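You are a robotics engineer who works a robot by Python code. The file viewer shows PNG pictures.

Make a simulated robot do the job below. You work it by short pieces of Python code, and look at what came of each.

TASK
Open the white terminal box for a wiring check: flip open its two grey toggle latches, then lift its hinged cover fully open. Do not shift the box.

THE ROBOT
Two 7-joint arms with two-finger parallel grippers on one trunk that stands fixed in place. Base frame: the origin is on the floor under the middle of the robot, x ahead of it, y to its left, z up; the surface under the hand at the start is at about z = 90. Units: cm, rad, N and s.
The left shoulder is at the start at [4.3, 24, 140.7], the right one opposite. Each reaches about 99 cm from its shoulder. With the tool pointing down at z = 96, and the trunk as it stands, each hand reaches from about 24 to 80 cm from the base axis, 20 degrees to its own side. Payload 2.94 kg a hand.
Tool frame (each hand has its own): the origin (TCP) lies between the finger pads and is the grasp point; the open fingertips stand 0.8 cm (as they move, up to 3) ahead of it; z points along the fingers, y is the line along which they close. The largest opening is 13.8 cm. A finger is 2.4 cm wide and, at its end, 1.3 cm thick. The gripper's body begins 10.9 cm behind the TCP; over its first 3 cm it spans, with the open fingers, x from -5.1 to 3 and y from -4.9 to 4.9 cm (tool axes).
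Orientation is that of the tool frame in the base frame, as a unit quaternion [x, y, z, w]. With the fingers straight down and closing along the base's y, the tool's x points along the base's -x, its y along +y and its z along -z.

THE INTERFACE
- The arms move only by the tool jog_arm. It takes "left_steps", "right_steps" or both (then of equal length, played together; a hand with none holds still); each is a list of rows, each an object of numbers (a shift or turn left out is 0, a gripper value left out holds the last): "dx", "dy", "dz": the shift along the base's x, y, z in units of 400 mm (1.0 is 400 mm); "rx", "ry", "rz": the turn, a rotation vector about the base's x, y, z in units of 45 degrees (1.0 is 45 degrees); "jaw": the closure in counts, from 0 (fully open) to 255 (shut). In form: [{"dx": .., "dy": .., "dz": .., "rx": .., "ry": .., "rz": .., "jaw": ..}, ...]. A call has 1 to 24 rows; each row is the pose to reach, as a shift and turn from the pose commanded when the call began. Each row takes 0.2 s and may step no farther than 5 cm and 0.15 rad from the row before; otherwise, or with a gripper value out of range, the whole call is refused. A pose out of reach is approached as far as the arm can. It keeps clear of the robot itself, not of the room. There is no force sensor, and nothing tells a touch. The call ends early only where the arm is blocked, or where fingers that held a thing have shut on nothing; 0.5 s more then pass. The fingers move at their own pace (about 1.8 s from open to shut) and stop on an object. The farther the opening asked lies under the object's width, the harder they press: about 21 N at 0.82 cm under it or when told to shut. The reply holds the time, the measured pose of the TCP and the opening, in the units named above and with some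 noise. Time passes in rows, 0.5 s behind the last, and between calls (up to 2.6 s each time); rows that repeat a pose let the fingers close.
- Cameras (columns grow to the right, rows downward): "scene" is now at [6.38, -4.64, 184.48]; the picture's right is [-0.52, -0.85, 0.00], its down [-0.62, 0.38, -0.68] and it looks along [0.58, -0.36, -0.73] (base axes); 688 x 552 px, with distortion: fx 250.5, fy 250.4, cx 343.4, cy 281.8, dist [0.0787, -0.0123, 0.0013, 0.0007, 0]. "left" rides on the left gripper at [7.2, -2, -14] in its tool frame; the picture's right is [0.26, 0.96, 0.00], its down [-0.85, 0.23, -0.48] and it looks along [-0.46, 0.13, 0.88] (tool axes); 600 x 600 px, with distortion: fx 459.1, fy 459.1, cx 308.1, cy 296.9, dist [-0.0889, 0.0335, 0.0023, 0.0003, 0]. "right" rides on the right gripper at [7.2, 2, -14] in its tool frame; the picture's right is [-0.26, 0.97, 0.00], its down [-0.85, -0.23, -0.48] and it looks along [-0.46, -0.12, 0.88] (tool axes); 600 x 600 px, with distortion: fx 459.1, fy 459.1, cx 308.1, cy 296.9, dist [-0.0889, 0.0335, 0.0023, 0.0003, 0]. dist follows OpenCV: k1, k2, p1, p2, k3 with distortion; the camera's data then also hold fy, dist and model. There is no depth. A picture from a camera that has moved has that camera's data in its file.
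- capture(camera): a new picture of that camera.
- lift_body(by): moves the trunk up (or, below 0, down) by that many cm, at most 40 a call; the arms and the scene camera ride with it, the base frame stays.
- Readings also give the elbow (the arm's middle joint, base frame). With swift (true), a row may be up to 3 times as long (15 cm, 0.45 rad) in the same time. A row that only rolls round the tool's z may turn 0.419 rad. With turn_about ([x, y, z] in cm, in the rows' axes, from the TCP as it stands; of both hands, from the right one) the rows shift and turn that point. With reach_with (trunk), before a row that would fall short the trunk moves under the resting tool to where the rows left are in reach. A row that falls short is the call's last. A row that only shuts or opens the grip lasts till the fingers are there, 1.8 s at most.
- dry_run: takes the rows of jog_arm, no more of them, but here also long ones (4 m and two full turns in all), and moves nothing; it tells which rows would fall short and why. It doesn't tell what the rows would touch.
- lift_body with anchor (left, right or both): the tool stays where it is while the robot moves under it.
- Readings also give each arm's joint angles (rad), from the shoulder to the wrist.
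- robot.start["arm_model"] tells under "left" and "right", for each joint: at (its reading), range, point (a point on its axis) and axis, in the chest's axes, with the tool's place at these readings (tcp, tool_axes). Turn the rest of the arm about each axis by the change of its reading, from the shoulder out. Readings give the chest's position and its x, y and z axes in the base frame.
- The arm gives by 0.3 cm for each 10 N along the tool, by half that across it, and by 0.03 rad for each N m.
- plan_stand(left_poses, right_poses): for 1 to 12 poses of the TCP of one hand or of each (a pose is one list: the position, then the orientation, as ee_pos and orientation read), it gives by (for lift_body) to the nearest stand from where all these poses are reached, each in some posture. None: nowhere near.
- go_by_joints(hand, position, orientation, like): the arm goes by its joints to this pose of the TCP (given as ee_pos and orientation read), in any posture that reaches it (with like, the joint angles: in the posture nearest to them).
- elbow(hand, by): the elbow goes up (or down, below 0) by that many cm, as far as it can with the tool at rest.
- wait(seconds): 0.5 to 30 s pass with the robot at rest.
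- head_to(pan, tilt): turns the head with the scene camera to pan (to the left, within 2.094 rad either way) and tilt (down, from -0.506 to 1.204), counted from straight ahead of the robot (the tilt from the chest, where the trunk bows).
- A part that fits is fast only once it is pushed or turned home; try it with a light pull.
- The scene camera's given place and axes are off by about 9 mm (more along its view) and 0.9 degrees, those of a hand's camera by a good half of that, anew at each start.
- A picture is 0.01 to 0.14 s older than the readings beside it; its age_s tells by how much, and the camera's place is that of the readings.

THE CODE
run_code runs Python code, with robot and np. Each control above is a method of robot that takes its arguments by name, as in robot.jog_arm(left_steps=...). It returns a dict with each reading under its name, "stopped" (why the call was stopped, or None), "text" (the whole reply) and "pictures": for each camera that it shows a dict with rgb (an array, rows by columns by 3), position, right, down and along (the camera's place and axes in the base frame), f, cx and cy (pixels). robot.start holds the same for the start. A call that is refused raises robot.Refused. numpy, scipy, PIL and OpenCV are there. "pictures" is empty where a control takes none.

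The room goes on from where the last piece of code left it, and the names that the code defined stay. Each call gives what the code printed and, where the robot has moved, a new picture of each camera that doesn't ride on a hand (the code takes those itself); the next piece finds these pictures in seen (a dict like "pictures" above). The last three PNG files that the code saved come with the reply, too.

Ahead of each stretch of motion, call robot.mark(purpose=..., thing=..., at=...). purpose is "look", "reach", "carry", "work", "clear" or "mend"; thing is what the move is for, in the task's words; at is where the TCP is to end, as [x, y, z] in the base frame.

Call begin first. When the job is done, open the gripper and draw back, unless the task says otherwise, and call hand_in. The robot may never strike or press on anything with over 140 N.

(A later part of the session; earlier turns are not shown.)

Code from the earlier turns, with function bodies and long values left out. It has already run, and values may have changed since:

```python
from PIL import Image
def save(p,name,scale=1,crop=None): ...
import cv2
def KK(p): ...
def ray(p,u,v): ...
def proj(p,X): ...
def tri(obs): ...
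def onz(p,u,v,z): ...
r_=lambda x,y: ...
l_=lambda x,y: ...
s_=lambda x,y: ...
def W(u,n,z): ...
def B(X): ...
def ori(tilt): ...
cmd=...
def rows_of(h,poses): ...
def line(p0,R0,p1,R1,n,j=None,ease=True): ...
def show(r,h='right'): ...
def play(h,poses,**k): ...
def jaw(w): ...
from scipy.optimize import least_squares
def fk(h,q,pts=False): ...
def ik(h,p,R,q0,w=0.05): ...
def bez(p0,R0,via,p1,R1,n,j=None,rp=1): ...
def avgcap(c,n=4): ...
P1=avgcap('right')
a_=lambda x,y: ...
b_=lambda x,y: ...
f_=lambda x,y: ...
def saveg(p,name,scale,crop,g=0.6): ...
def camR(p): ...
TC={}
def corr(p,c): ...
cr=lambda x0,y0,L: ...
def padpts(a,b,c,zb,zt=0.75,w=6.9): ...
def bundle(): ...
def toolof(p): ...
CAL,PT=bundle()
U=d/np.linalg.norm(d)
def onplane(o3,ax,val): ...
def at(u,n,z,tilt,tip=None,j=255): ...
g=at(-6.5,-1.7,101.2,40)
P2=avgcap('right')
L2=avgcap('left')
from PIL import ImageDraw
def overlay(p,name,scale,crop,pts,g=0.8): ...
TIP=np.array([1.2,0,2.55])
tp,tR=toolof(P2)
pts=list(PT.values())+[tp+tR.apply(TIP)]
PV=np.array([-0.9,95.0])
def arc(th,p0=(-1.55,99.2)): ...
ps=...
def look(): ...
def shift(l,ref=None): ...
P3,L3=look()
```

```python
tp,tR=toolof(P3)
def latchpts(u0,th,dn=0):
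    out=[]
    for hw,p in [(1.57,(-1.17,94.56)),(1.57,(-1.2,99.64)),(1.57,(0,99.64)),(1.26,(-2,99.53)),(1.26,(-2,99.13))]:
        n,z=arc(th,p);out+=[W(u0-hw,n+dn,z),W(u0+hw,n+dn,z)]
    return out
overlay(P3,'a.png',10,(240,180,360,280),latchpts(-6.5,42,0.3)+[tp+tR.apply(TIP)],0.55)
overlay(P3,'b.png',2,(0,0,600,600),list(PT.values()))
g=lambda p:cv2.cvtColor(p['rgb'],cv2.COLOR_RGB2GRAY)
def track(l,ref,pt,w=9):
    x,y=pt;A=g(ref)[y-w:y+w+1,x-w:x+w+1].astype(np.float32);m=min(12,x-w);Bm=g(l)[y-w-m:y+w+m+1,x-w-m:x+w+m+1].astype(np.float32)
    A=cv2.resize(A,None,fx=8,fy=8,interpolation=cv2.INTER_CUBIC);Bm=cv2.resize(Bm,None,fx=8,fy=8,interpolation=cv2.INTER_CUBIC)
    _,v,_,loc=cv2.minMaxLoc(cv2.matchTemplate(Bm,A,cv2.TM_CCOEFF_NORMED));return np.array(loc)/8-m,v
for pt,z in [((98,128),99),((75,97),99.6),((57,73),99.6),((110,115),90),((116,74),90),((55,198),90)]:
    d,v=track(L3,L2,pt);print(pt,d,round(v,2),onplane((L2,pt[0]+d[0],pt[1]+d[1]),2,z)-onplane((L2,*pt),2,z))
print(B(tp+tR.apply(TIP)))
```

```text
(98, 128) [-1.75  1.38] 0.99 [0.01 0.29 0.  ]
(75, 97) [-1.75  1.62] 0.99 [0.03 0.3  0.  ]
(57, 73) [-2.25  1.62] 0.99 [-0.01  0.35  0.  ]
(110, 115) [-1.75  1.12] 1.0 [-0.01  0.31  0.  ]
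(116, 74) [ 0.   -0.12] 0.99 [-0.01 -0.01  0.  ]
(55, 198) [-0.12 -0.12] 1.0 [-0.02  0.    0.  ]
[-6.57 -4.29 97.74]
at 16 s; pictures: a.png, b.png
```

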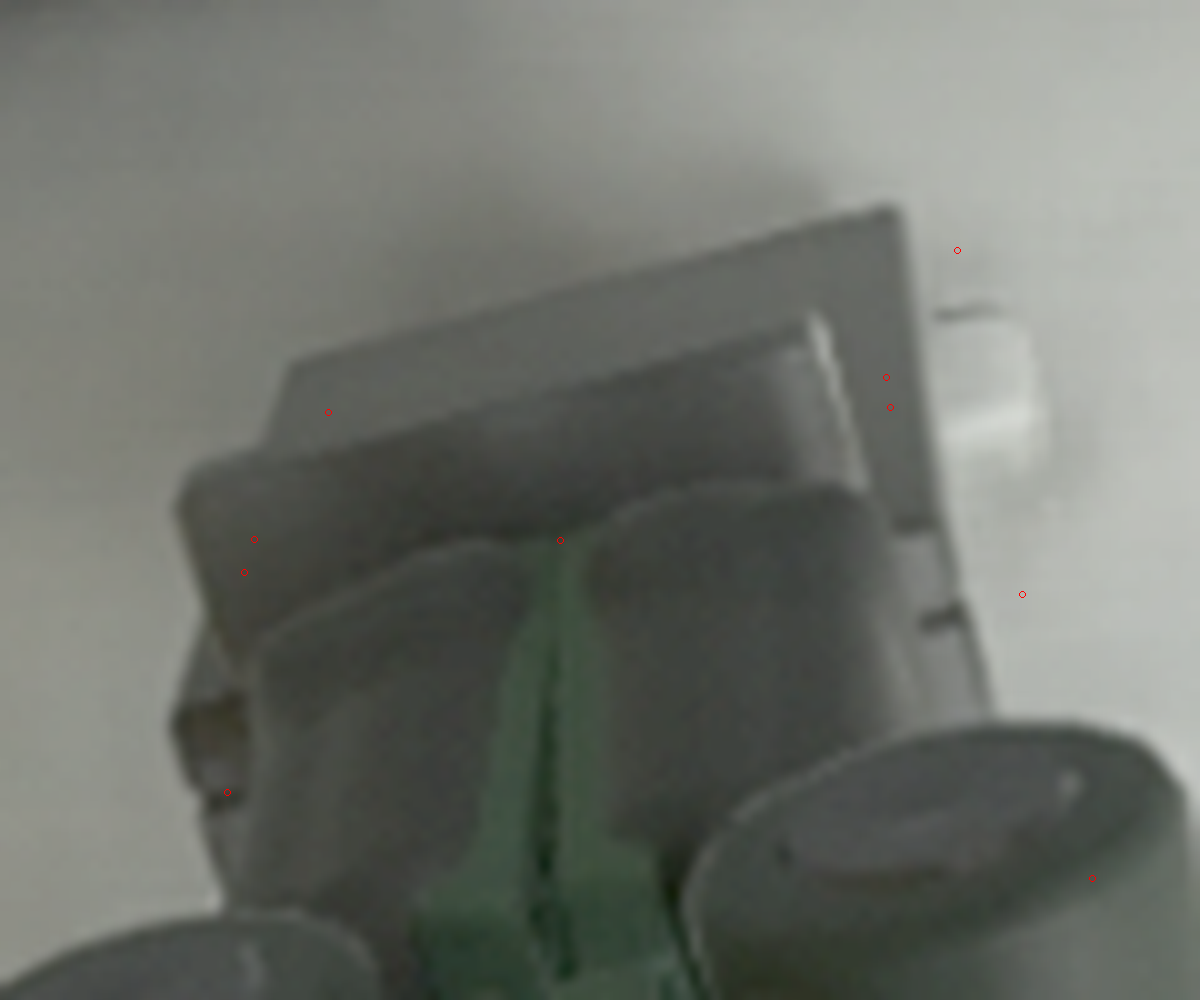

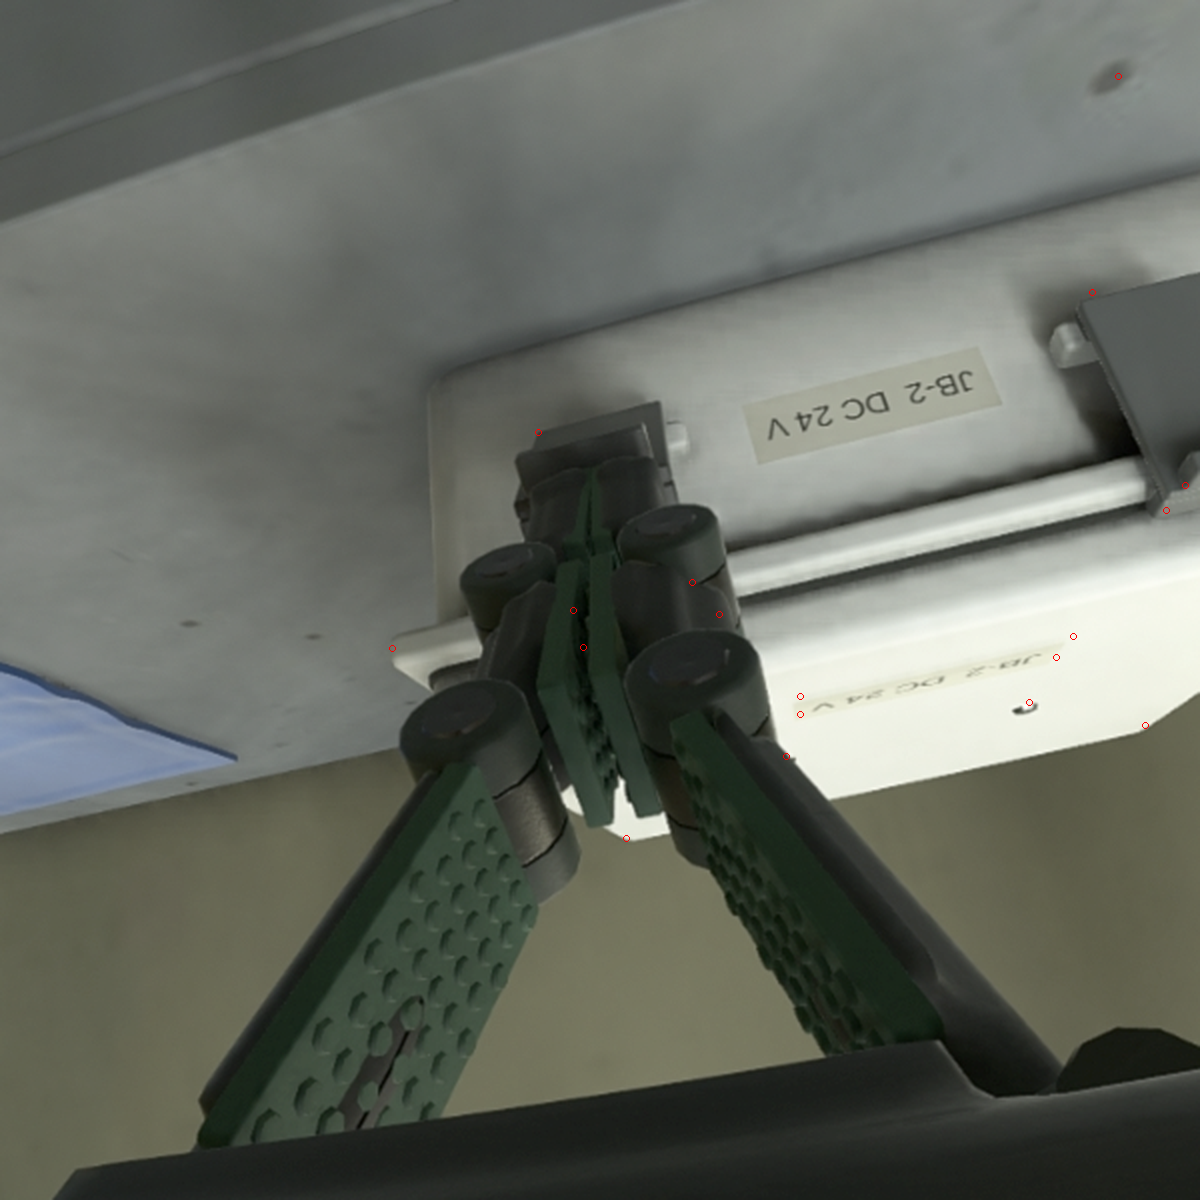

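```python
ps=[at(-6.6,-4.4,98.2,40),at(-6.6,-4.3,98.9,40),at(-6.6,-3.8,99.5,40)]
robot.mark(purpose='work',thing='right grey toggle latch',at=ps[-1][0].tolist())
r=play('right',ps)
P4,L4=look()
def shift(l):
    for pt,z in [((110,115),90),((116,74),90),((35,30),95)]:
        d,v=track(l,L2,pt);print(pt,d,round(v,2),onplane((L2,pt[0]+d[0],pt[1]+d[1]),2,z)-onplane((L2,*pt),2,z))
shift(L4)
```

```text
stopped None t 16.9 pos [40.61, -35.62, 102.04] box [ -6.63  -4.43 102.04] cmd [ -6.6   -4.52 102.22] w 0.0 rot err [ 0.16 -0.26  0.25] q [0.833, 1.258, -1.176, 2.379, -2.557, 1.756, -1.056] elbow [22.46, -56.71, 132.32]
(110, 115) [-1.5   1.25] 1.0 [0.02 0.29 0.  ]
(116, 74) [0.12 0.12] 0.99 [ 0.02 -0.    0.  ]
(35, 30) [-2.25  2.12] 0.98 [0.02 0.4  0.  ]
at 17 s; pictures: scene, r.png, l.png
```

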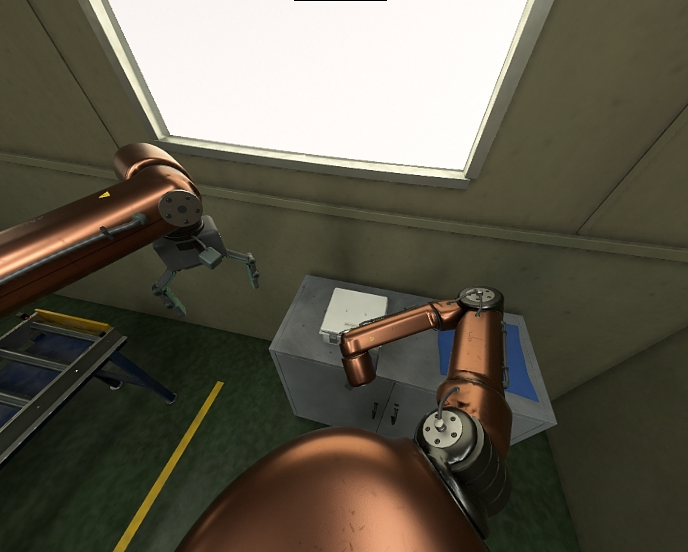

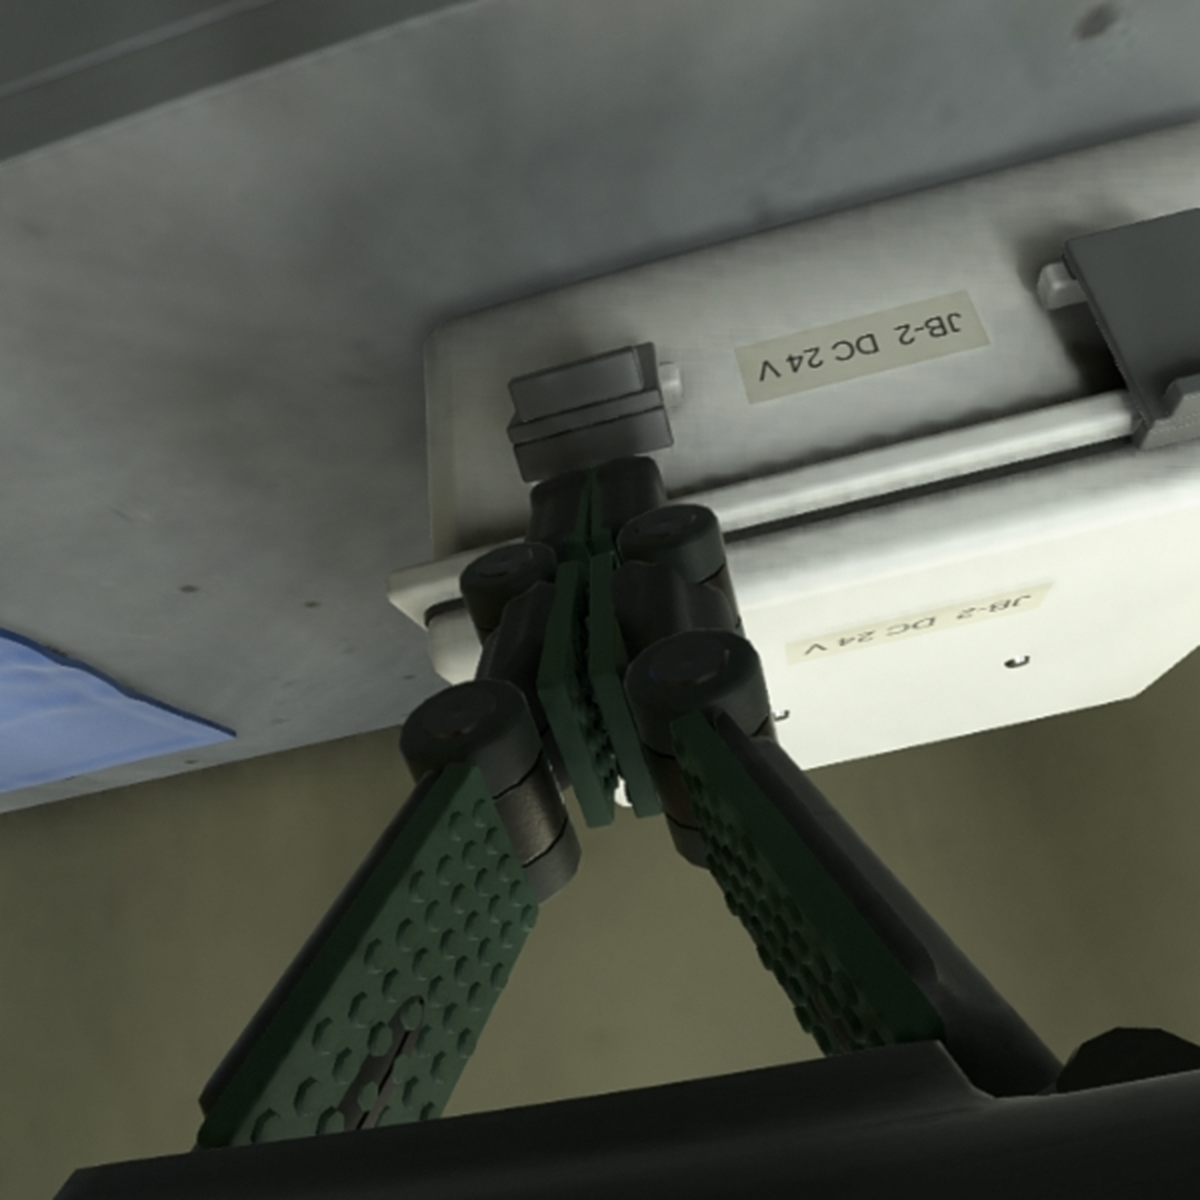

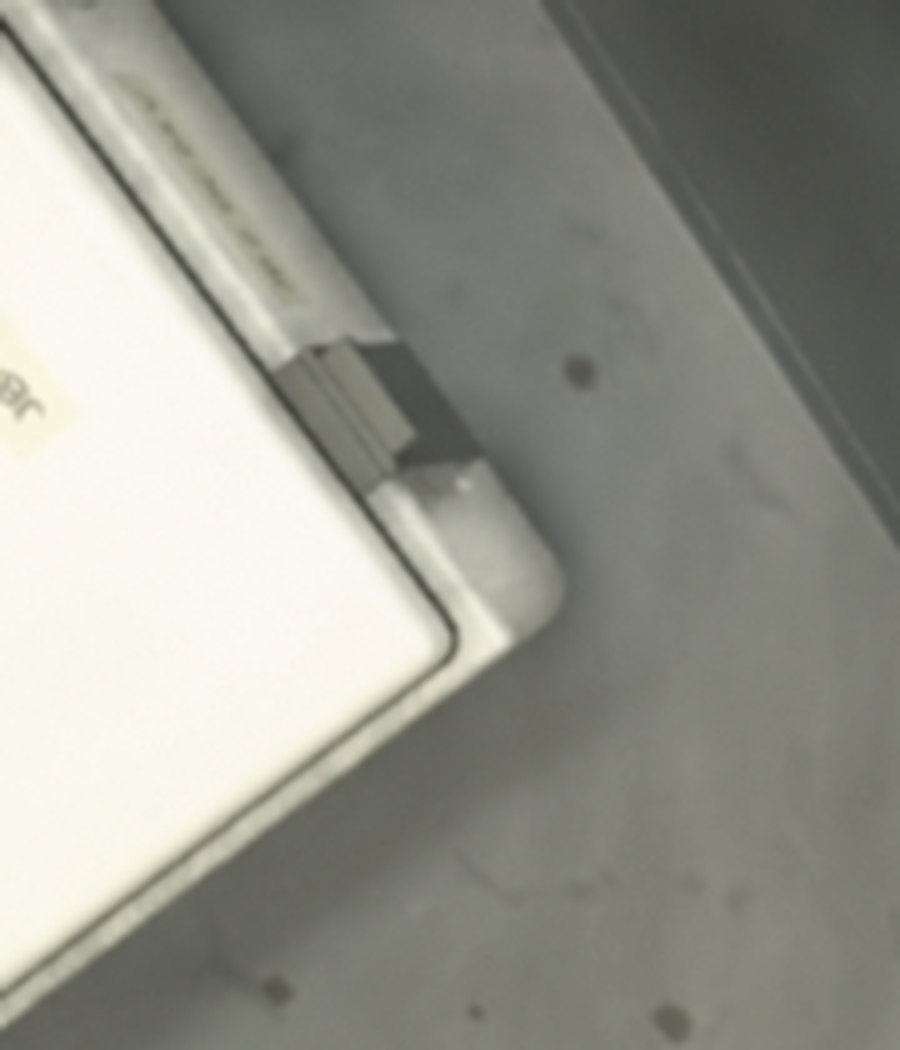

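```python
def edge(p,a,b,w,s=2):
    q=corr(p,CAL[p['cam']]);a=np.array(a)/s-.5;b=np.array(b)/s-.5
    f=lambda x:(proj(q,[W(x[0]-w/2,x[1],x[2]),W(x[0]+w/2,x[1],x[2])])-[a,b]).ravel()
    return least_squares(f,[0,0,97]).x
print('P2 hook',edge(P2,(523,457),(662,420),3.14),'tab',edge(P2,(510,403),(634,371),2.51))
print('P4 hook',edge(P4,(522,483),(673,445),3.14),'tab',edge(P4,(508,380),(637,346),2.51))
for n in [-3.6,-3.3,-3.0]: print(onplane((P4,597.5/2-.5,464/2-.5),1,n))
for th in [44,47,50]: print(th,arc(th,(0,99.64))+[0.46,0],arc(th,(-2,99.53))+[0.46,0])
for n in [-4.8,-4.5,-4.2]: print(onplane((P4,572.5/2-.5,363/2-.5),1,n))
for n in [-.6,-.3,0]: print('low',onplane((P4,653/2-.5,342/2-.5),1,n))
```

```text
P2 hook [-6.76 -0.04 99.55] tab [-6.69 -2.25 99.69]
P4 hook [-6.68 -2.94 98.64] tab [-6.55 -4.81 97.5 ]
[-6.58 -3.6  99.03]
[-6.62 -3.3  98.86]
[-6.66 -3.   98.68]
44 [-3.02 98.96] [-4.38 97.49]
47 [-3.22 98.82] [-4.5  97.28]
50 [-3.42 98.67] [-4.62 97.07]
[-6.54 -4.8  97.49]
[-6.58 -4.5  97.26]
[-6.62 -4.2  97.04]
low [-5.08 -0.6  94.32]
low [-5.09 -0.3  94.1 ]
low [-5.09  0.   93.87]
at 17 s; pictures: none, as the robot has not moved
```

```python
PV=np.array([-0.75,94.6])
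def behind(u,th,dn,deep=0.6,gap=0.0,tilt=40):
    t=np.radians(tilt);c=arc(th,(0,99.64))+[dn,0]
    c=c+deep*np.array([np.sin(t),-np.cos(t)])+gap*np.array([np.cos(t),np.sin(t)])
    return at(u,c[0],c[1],tilt)
ps=[at(-6.6,-3.1,99.45,40),behind(-6.6,43,0.46,0.55,0.35)]+[behind(-6.6,t,0.46) for t in [46,53,60,67,74]]
robot.mark(purpose='work',thing='right grey toggle latch',at=ps[-1][0].tolist())
r=play('right',ps)
P5,L5=look();shift(L5)
```

```text
stopped None t 18.6 pos [40.04, -35.07, 99.26] box [-6.64 -5.22 99.26] cmd [-6.6  -5.26 98.98] w 0.0 rot err [-0.25 -0.8   0.03] q [0.794, 1.203, -1.218, 2.351, -2.644, 1.765, -1.028] elbow [22.83, -56.35, 130.12]
(110, 115) [-1.38  1.5 ] 1.0 [0.05 0.3  0.  ]
(116, 74) [0.12 0.38] 0.99 [0.05 0.02 0.  ]
(35, 30) [-2.25  2.25] 0.98 [0.03 0.41 0.  ]
at 19 s; pictures: scene, r.png, l.png
```

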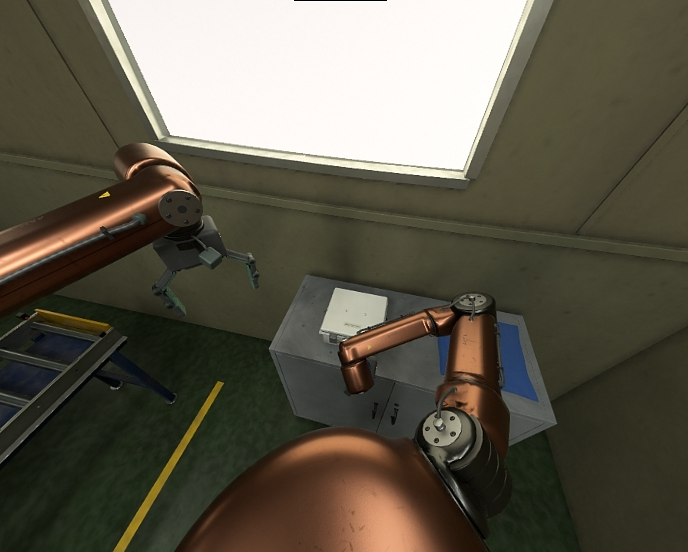

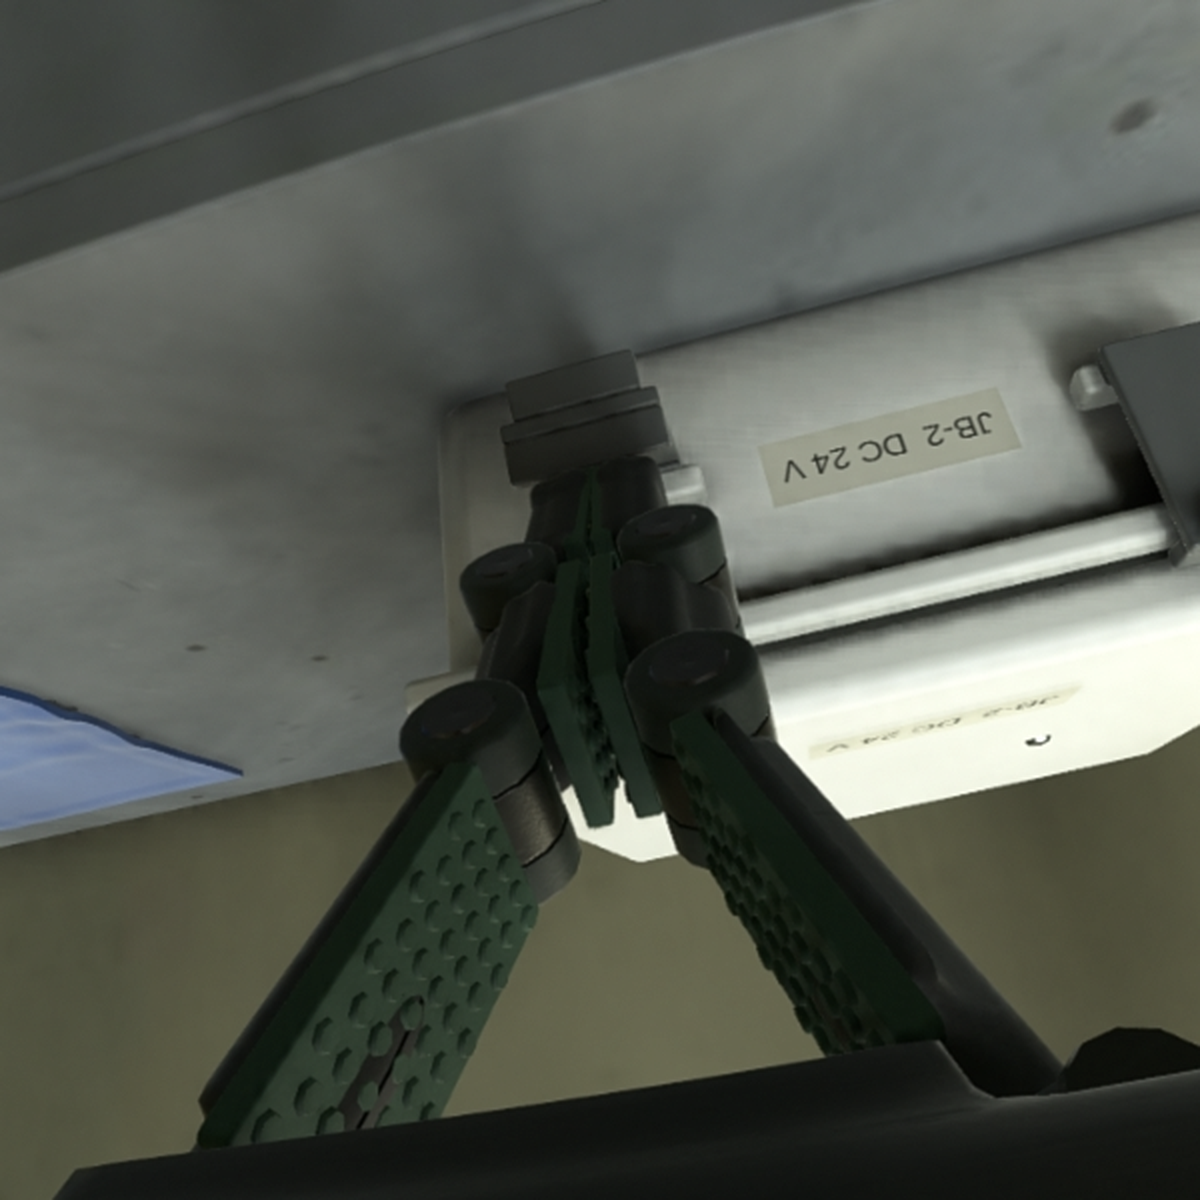

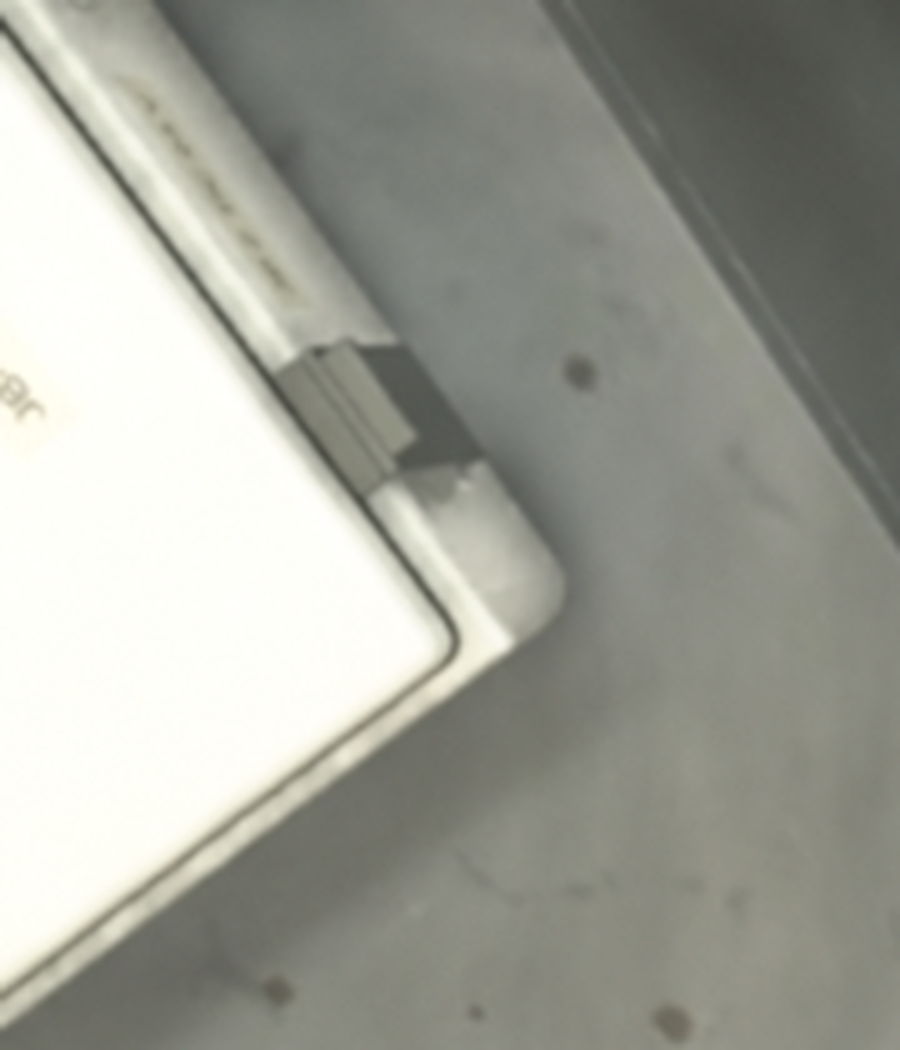

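```python
def latch_angle(p,tab,hook,dn,u0):
    q=corr(p,CAL['right'])
    def f(x):
        r=[]
        for uv,pt in [(tab,(-2,99.53)),(hook,(0,99.64))]:
            if uv is None: continue
            n,z=arc(x[0],pt);r+=list(proj(q,W(x[1],n+dn,z))[0]-(np.array(uv)/2-.5))
        return r
    s=least_squares(f,[50,u0]);return s.x,s.fun
print(latch_angle(P4,(572.5,363),(597.5,464),.46,-6.6))
print(latch_angle(P5,(569,366),(589,462),.46,-6.6))
for p in [P3,P4,P5]:
    tp,tR=toolof(p);print(B(tp),B(tp+tR.apply(TIP)),np.degrees((tR*ori(40).inv()).as_rotvec()@U))
for p,uv in [(P1,(983,80)),(P3,(1110,77)),(P4,(1096,22)),(P5,(1133,116))]: print(proj(corr(p,CAL['right']),PT['dot'])[0]*2+1-uv)
print(B(cmd['right'][0]+cmd['right'][1].apply(TIP)))
saveg(P5,'a.png',10,(240,165,360,265))
```

```text
(array([43.28, -6.6 ]), array([-0.68,  0.38,  0.69, -0.45]))
(array([75.02, -6.65]), array([-0.36, -0.67,  0.31,  0.53]))
[ -6.59  -5.02 100.46] [-6.57 -4.29 97.74] -0.13625329564368163
[ -6.69  -4.55 101.95] [-6.67 -3.82 99.22] -0.07055360550306154
[-6.69 -5.34 99.24] [-6.67 -4.58 96.52] -0.6728565808778328
[0.28 0.55]
[ 8.16 -0.96]
[ 6.89 -6.56]
[7.83 0.82]
[-6.6  -4.54 96.25]
at 19 s; pictures: a.png
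```

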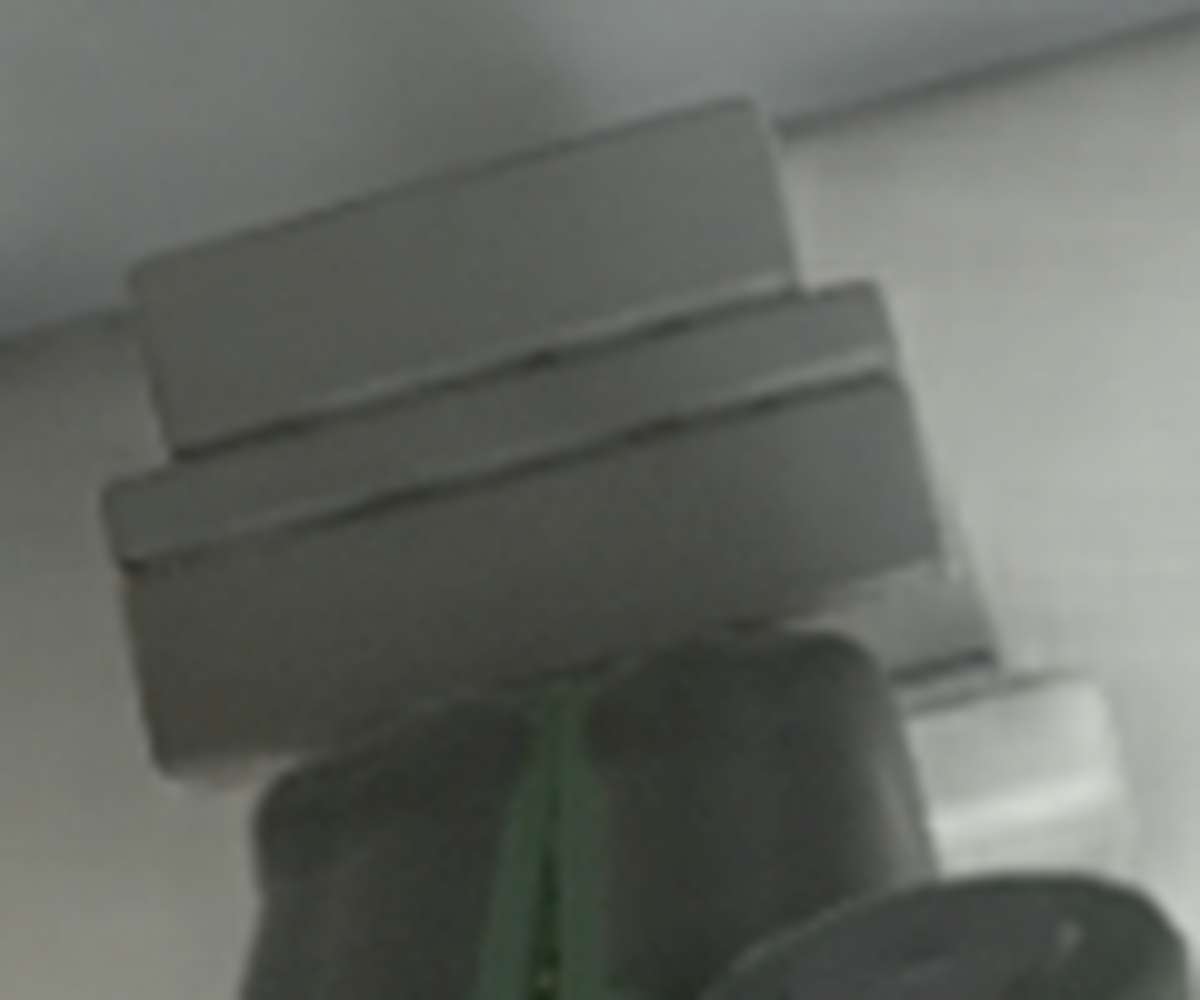

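```python
p=avgcap('right',1);p['cam']='right';tp,tR=toolof(p);print(B(tp+tR.apply(TIP)),np.degrees((tR*ori(40).inv()).as_rotvec()@U))
ps=[behind(-6.6,t,0.46) for t in [77,80]]
robot.mark(purpose='work',thing='right grey toggle latch',at=ps[-1][0].tolist())
r=play('right',ps)
P6,L6=look();shift(L6)
def give(p):
    tp,tR=toolof(p);print('tip',B(tp+tR.apply(TIP)),'cmd',B(cmd['right'][0]+cmd['right'][1].apply(TIP)),np.degrees((tR*cmd['right'][1].inv()).as_rotvec()@U))
give(P6)
```

```text
[-6.67 -4.58 96.52] -0.6728565808778328
stopped None t 19.3 pos [40.02, -35.02, 99.24] box [-6.62 -5.27 99.24] cmd [-6.6  -5.46 98.48] w 0.0 rot err [-0.65 -0.92 -0.09] q [0.792, 1.196, -1.22, 2.351, -2.649, 1.775, -1.026] elbow [23.03, -55.73, 130.1]
(110, 115) [-1.62  1.62] 1.0 [0.05 0.34 0.  ]
(116, 74) [-0.12  0.38] 0.99 [0.03 0.04 0.  ]
(35, 30) [-2.25  2.25] 0.98 [0.03 0.41 0.  ]
tip [-6.64 -4.44 96.56] cmd [-6.6  -4.74 95.75] -1.1080463398562
at 19 s; pictures: scene, r.png, l.png
```

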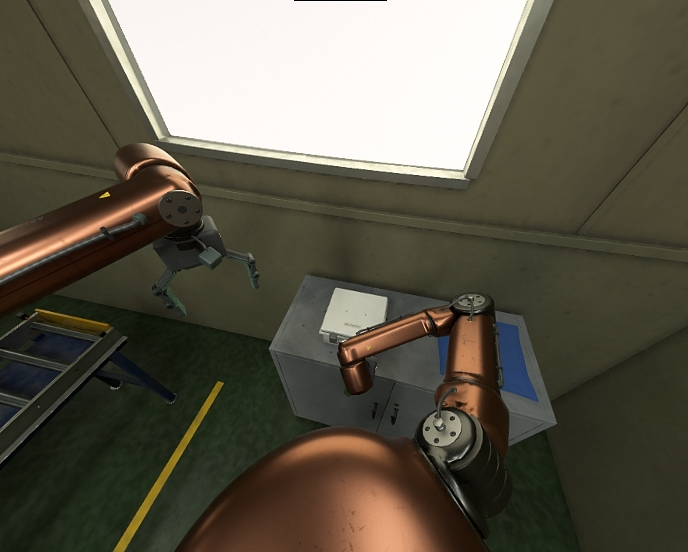

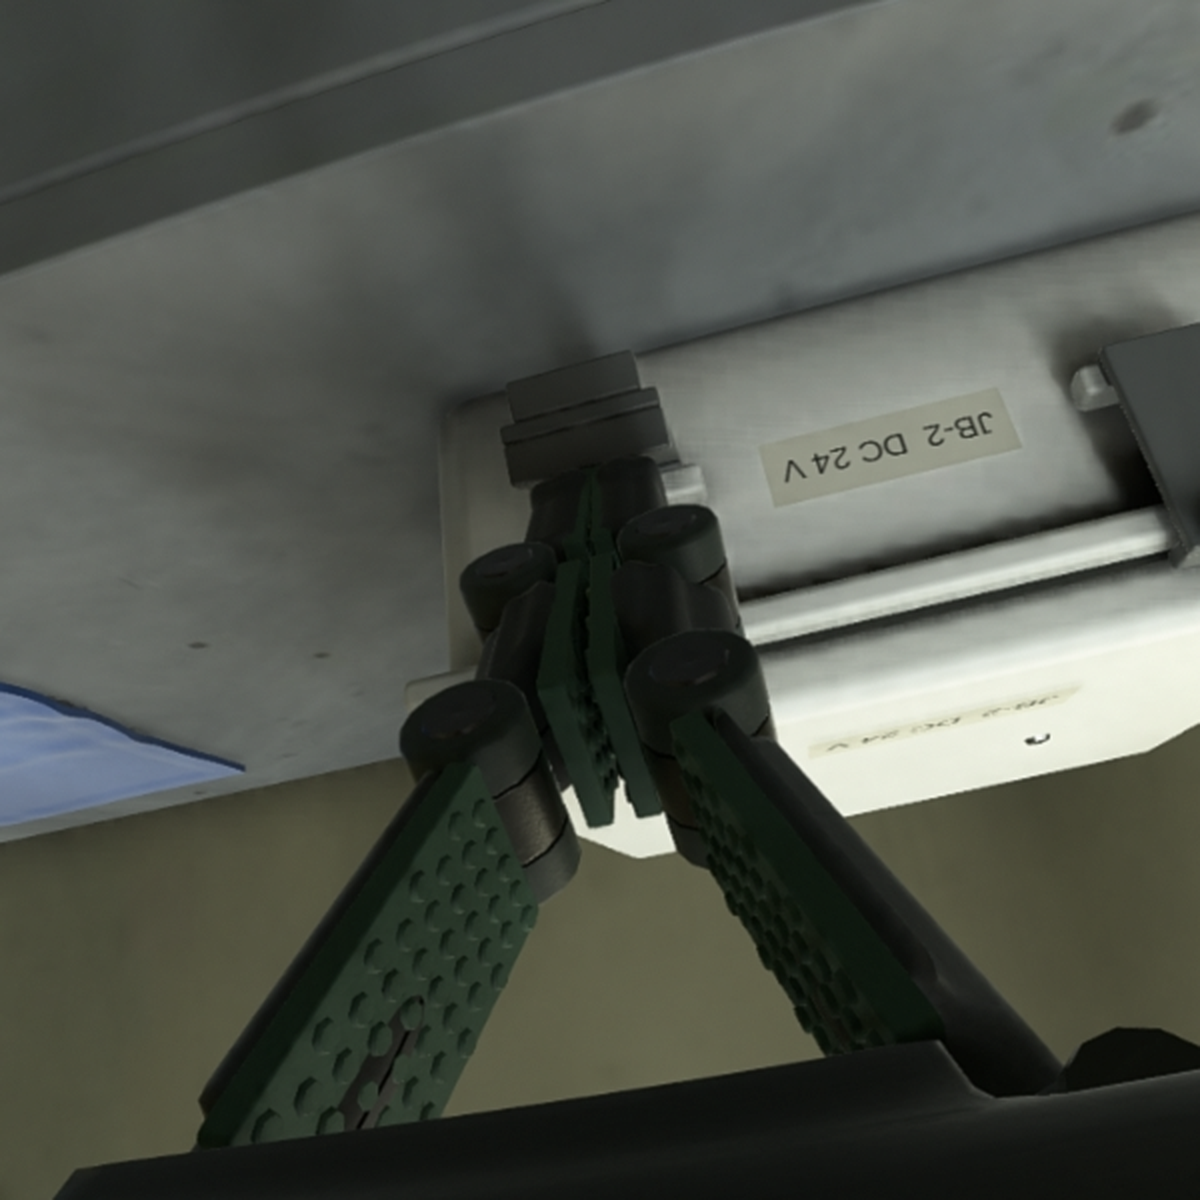

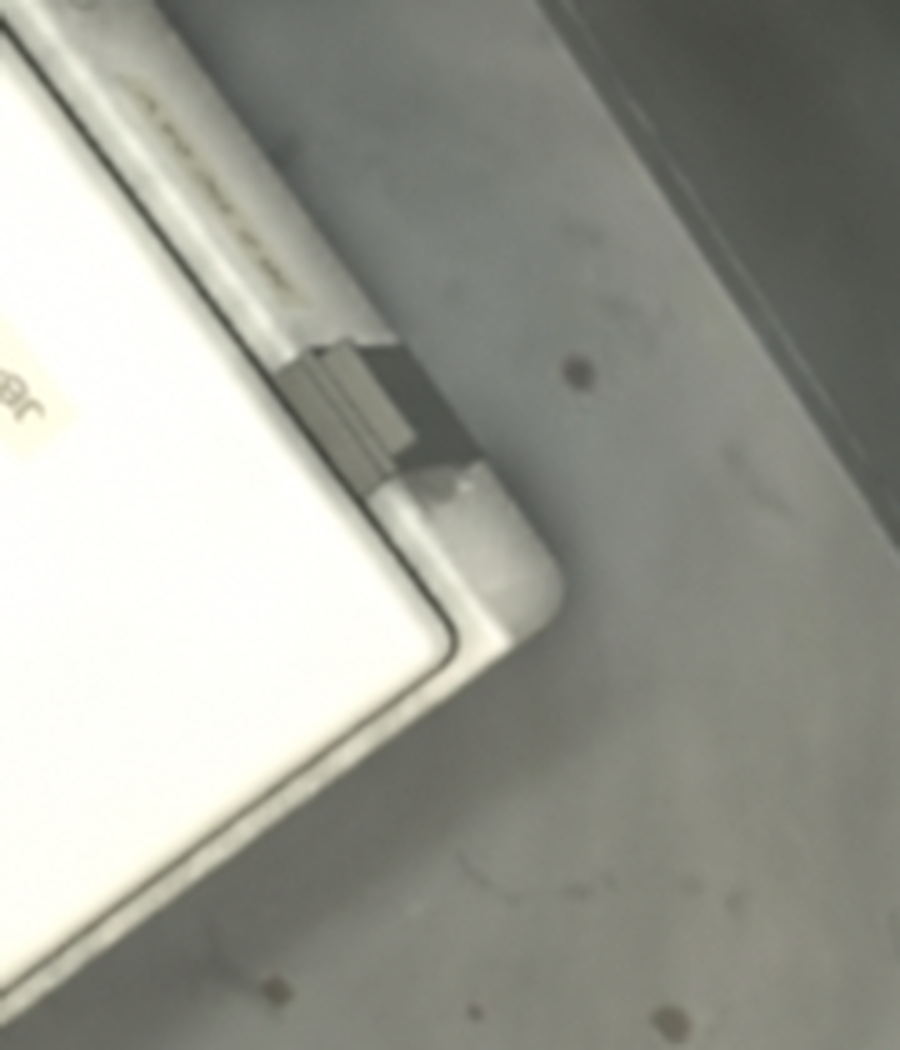

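```python
ps=[at(*x,40) for x in [(-6.6,-4.8,97.2),(-6.0,-4.7,98.8),(-3.8,-4.2,100.2),(-0.5,-3.3,101.1),(2.8,-2.4,101.4),(5.2,-1.7,101.3),(6.35,-1.35,100.8)]]
robot.mark(purpose='reach',thing='left grey toggle latch',at=ps[-1][0].tolist())
r=play('right',ps)
P7,L7=look();shift(L7);give(P7)
tp,tR=toolof(P7)
overlay(P7,'a.png',8,(220,110,370,260),latchpts(6.5,0,0.33)+[tp+tR.apply(TIP)],0.6)
```

```text
stopped None t 21.4 pos [51.54, -28.15, 103.57] box [  6.38  -1.96 103.57] cmd [  6.35  -2.07 103.52] w 0.0 rot err [ 0.16  0.09 -0.07] q [1.11, 1.0, -1.276, 2.044, -2.426, 1.758, -1.1] elbow [32.05, -49.1, 132.8]
(110, 115) [-1.12  1.25] 0.99 [0.05 0.25 0.  ]
(116, 74) [12.   -6.62] 0.51 [ 0.21 -1.92  0.  ]
(35, 30) [-12.    -9.75] 0.39 [-1.54  0.51  0.  ]
tip [  6.42  -1.27 100.91] cmd [  6.35  -1.35 100.8 ] -0.0631276784326956
at 21 s; pictures: scene, r.png, l.png, a.png
```

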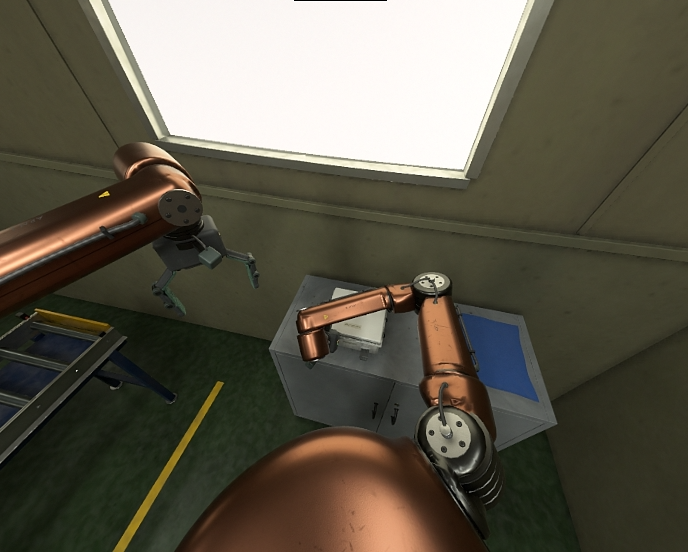

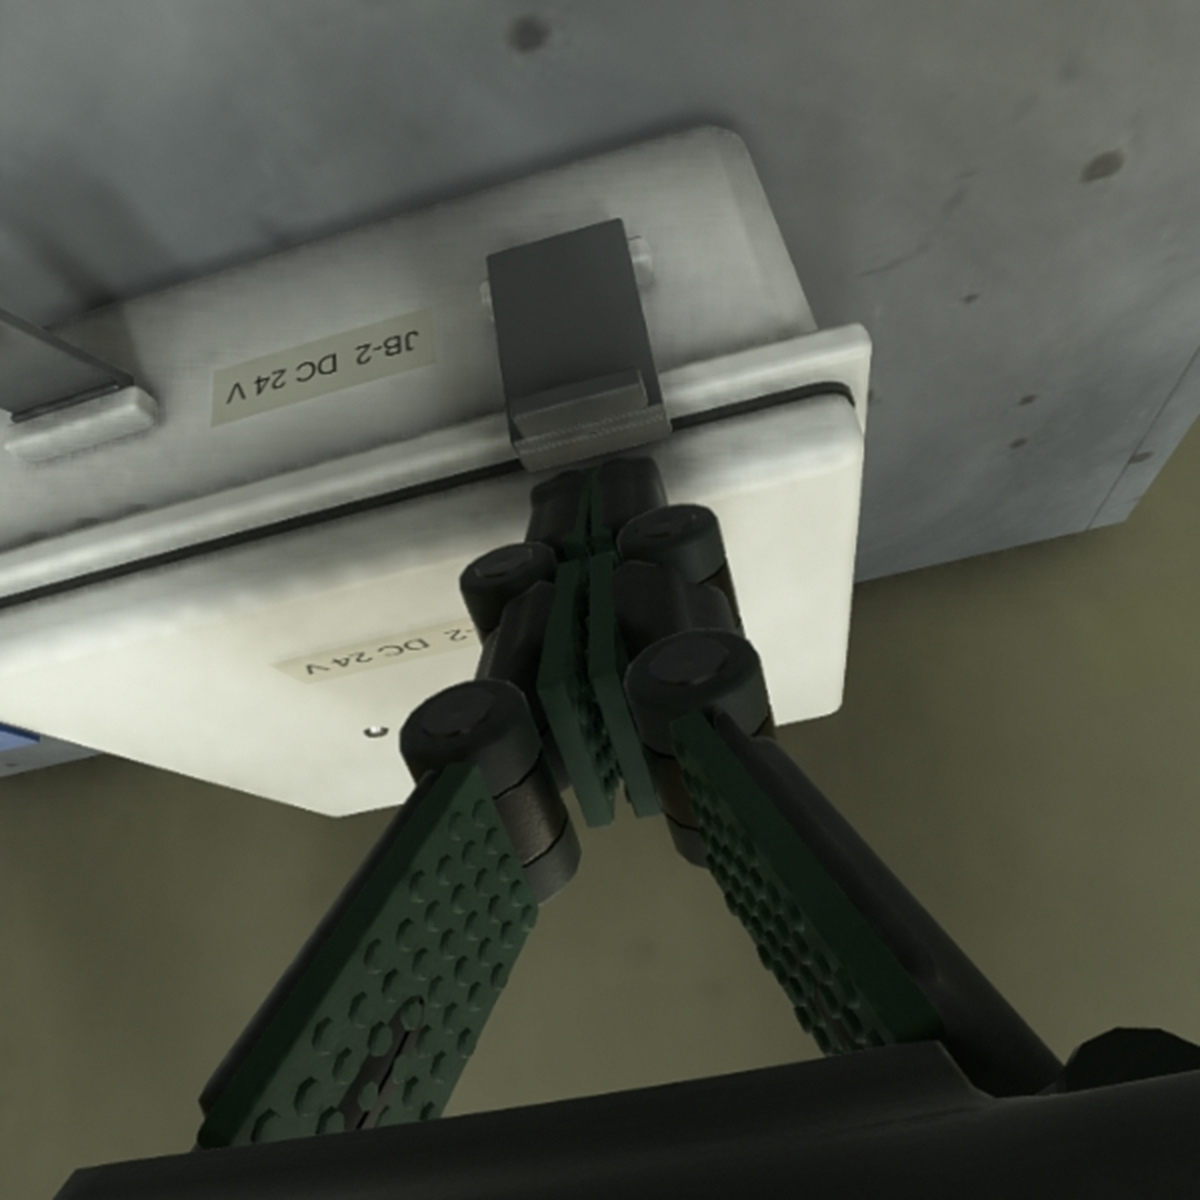

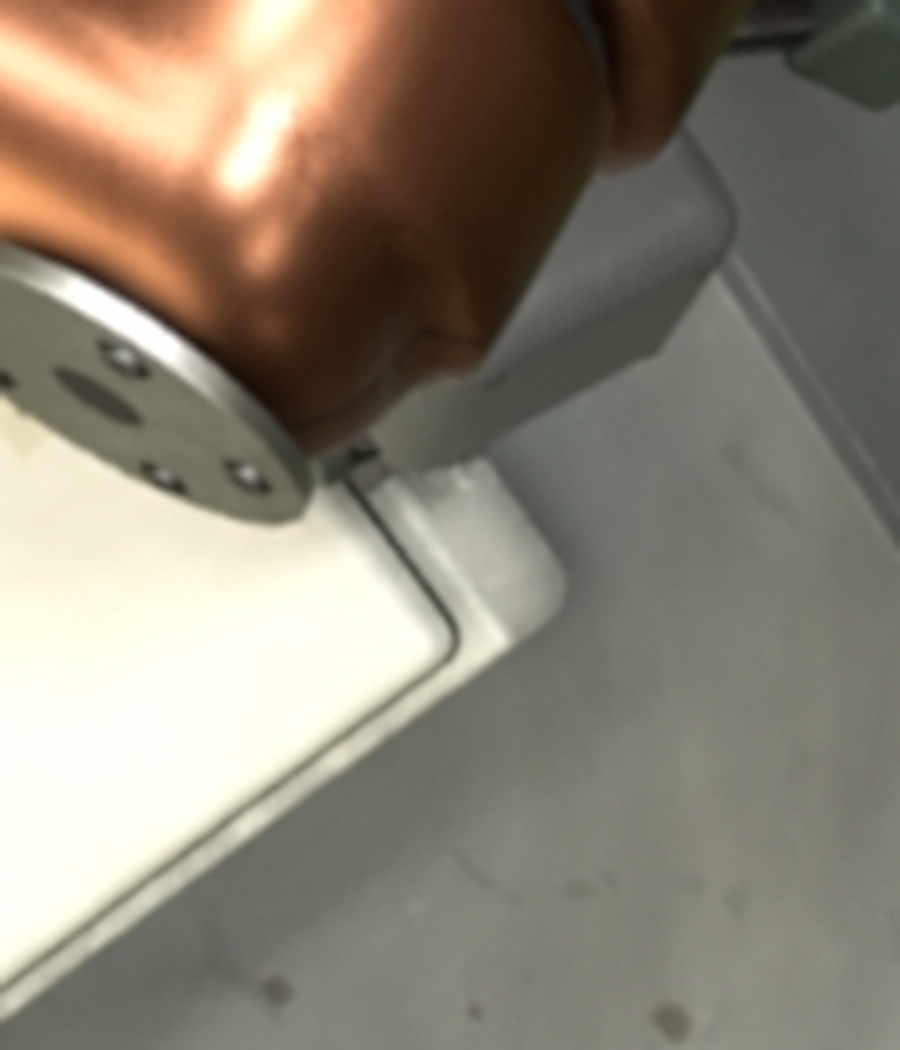

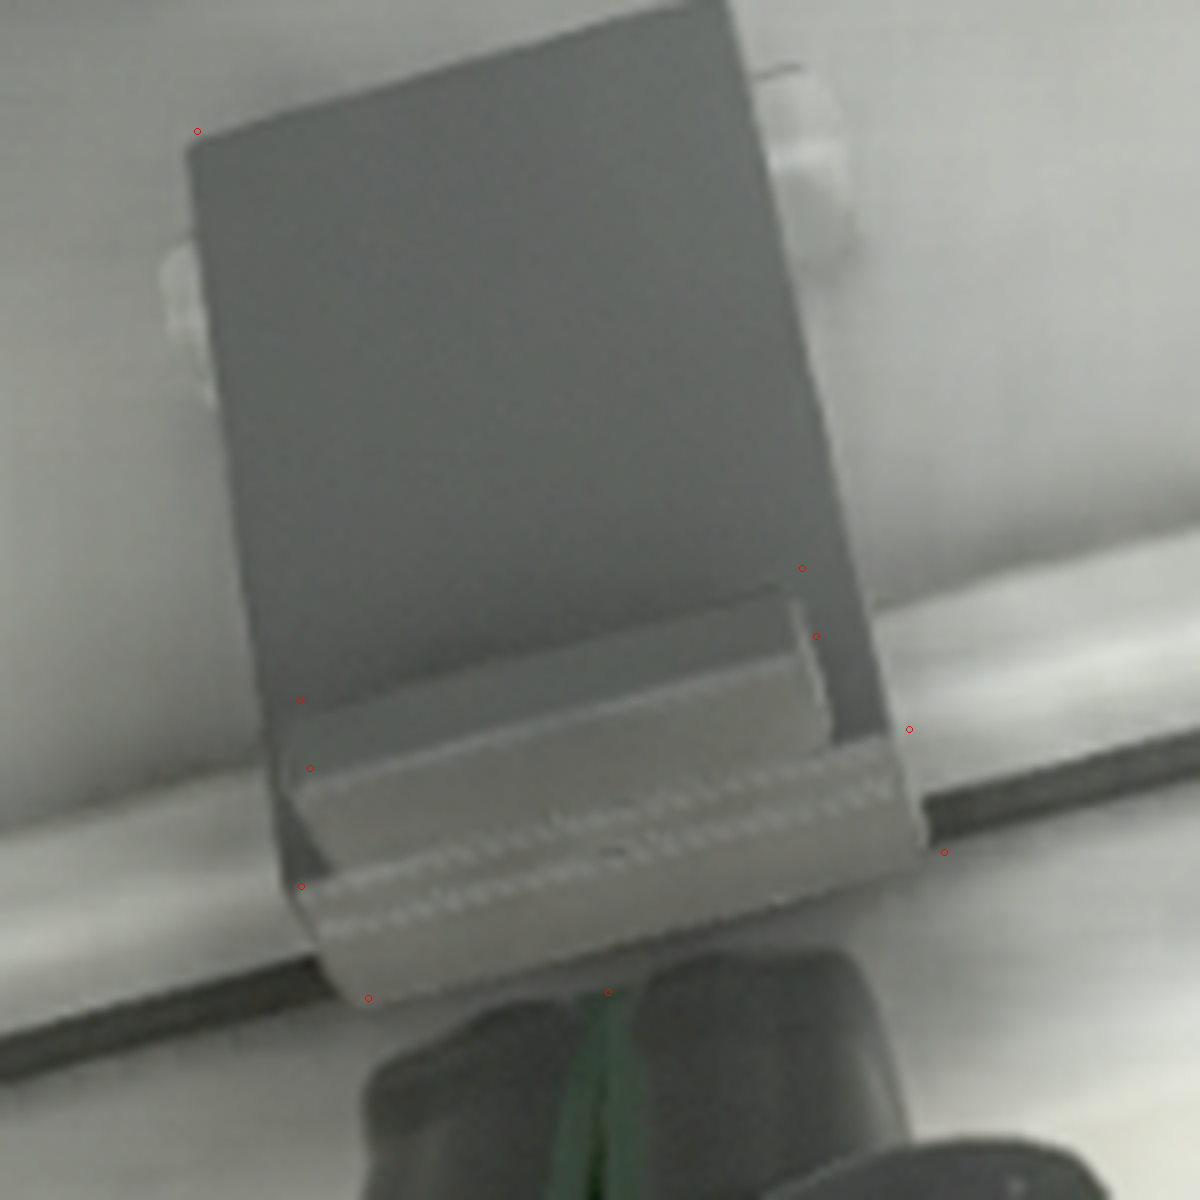

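```python
dn=0.35;u=6.38
ps=[at(u,-1.55+dn,100.0,40),at(u,-1.55+dn,99.5,40),at(u,-1.55+dn,99.2,40)]
ps+=[at(u,*(arc(t,(-1.55,z))+[dn,0]),40) for t,z in [(3,99.2),(8,99.2),(14,99.23),(21,99.33),(28,99.48),(35,99.63),(38,99.9)]]
ps+=[at(u,-4.2,99.1,40),at(u,-3.5,99.8,40)]
for p in ps: print(B(p[0]+p[1].apply(TIP)))
robot.mark(purpose='work',thing='left grey toggle latch',at=ps[-1][0].tolist())
r=play('right',ps)
P8,L8=look();shift(L8);give(P8)
```

```text
[  6.38  -1.2  100.  ]
[ 6.38 -1.2  99.5 ]
[ 6.38 -1.2  99.2 ]
[ 6.38 -1.44 99.15]
[ 6.38 -1.83 99.04]
[ 6.38 -2.3  98.9 ]
[ 6.38 -2.84 98.73]
[ 6.38 -3.4  98.53]
[ 6.38 -3.94 98.26]
[ 6.38 -4.29 98.28]
[ 6.38 -4.2  99.1 ]
[ 6.38 -3.5  99.8 ]
stopped None t 24.2 pos [49.93, -26.47, 102.44] box [  6.43  -4.29 102.44] cmd [  6.38  -4.22 102.52] w 0.0 rot err [0.08 0.12 0.13] q [1.148, 0.96, -1.354, 2.065, -2.419, 1.766, -1.011] elbow [33.49, -47.73, 132.89]
(110, 115) [-1.25  1.62] 0.99 [0.07 0.29 0.  ]
(116, 74) [ 0.62 -7.62] 0.46 [-0.69 -0.68  0.  ]
(35, 30) [  1.   -10.62] 0.43 [-0.77 -0.91  0.  ]
tip [ 6.38 -3.61 99.62] cmd [ 6.38 -3.5  99.8 ] -0.017174507881166843
at 24 s; pictures: scene, r.png, l.png
```

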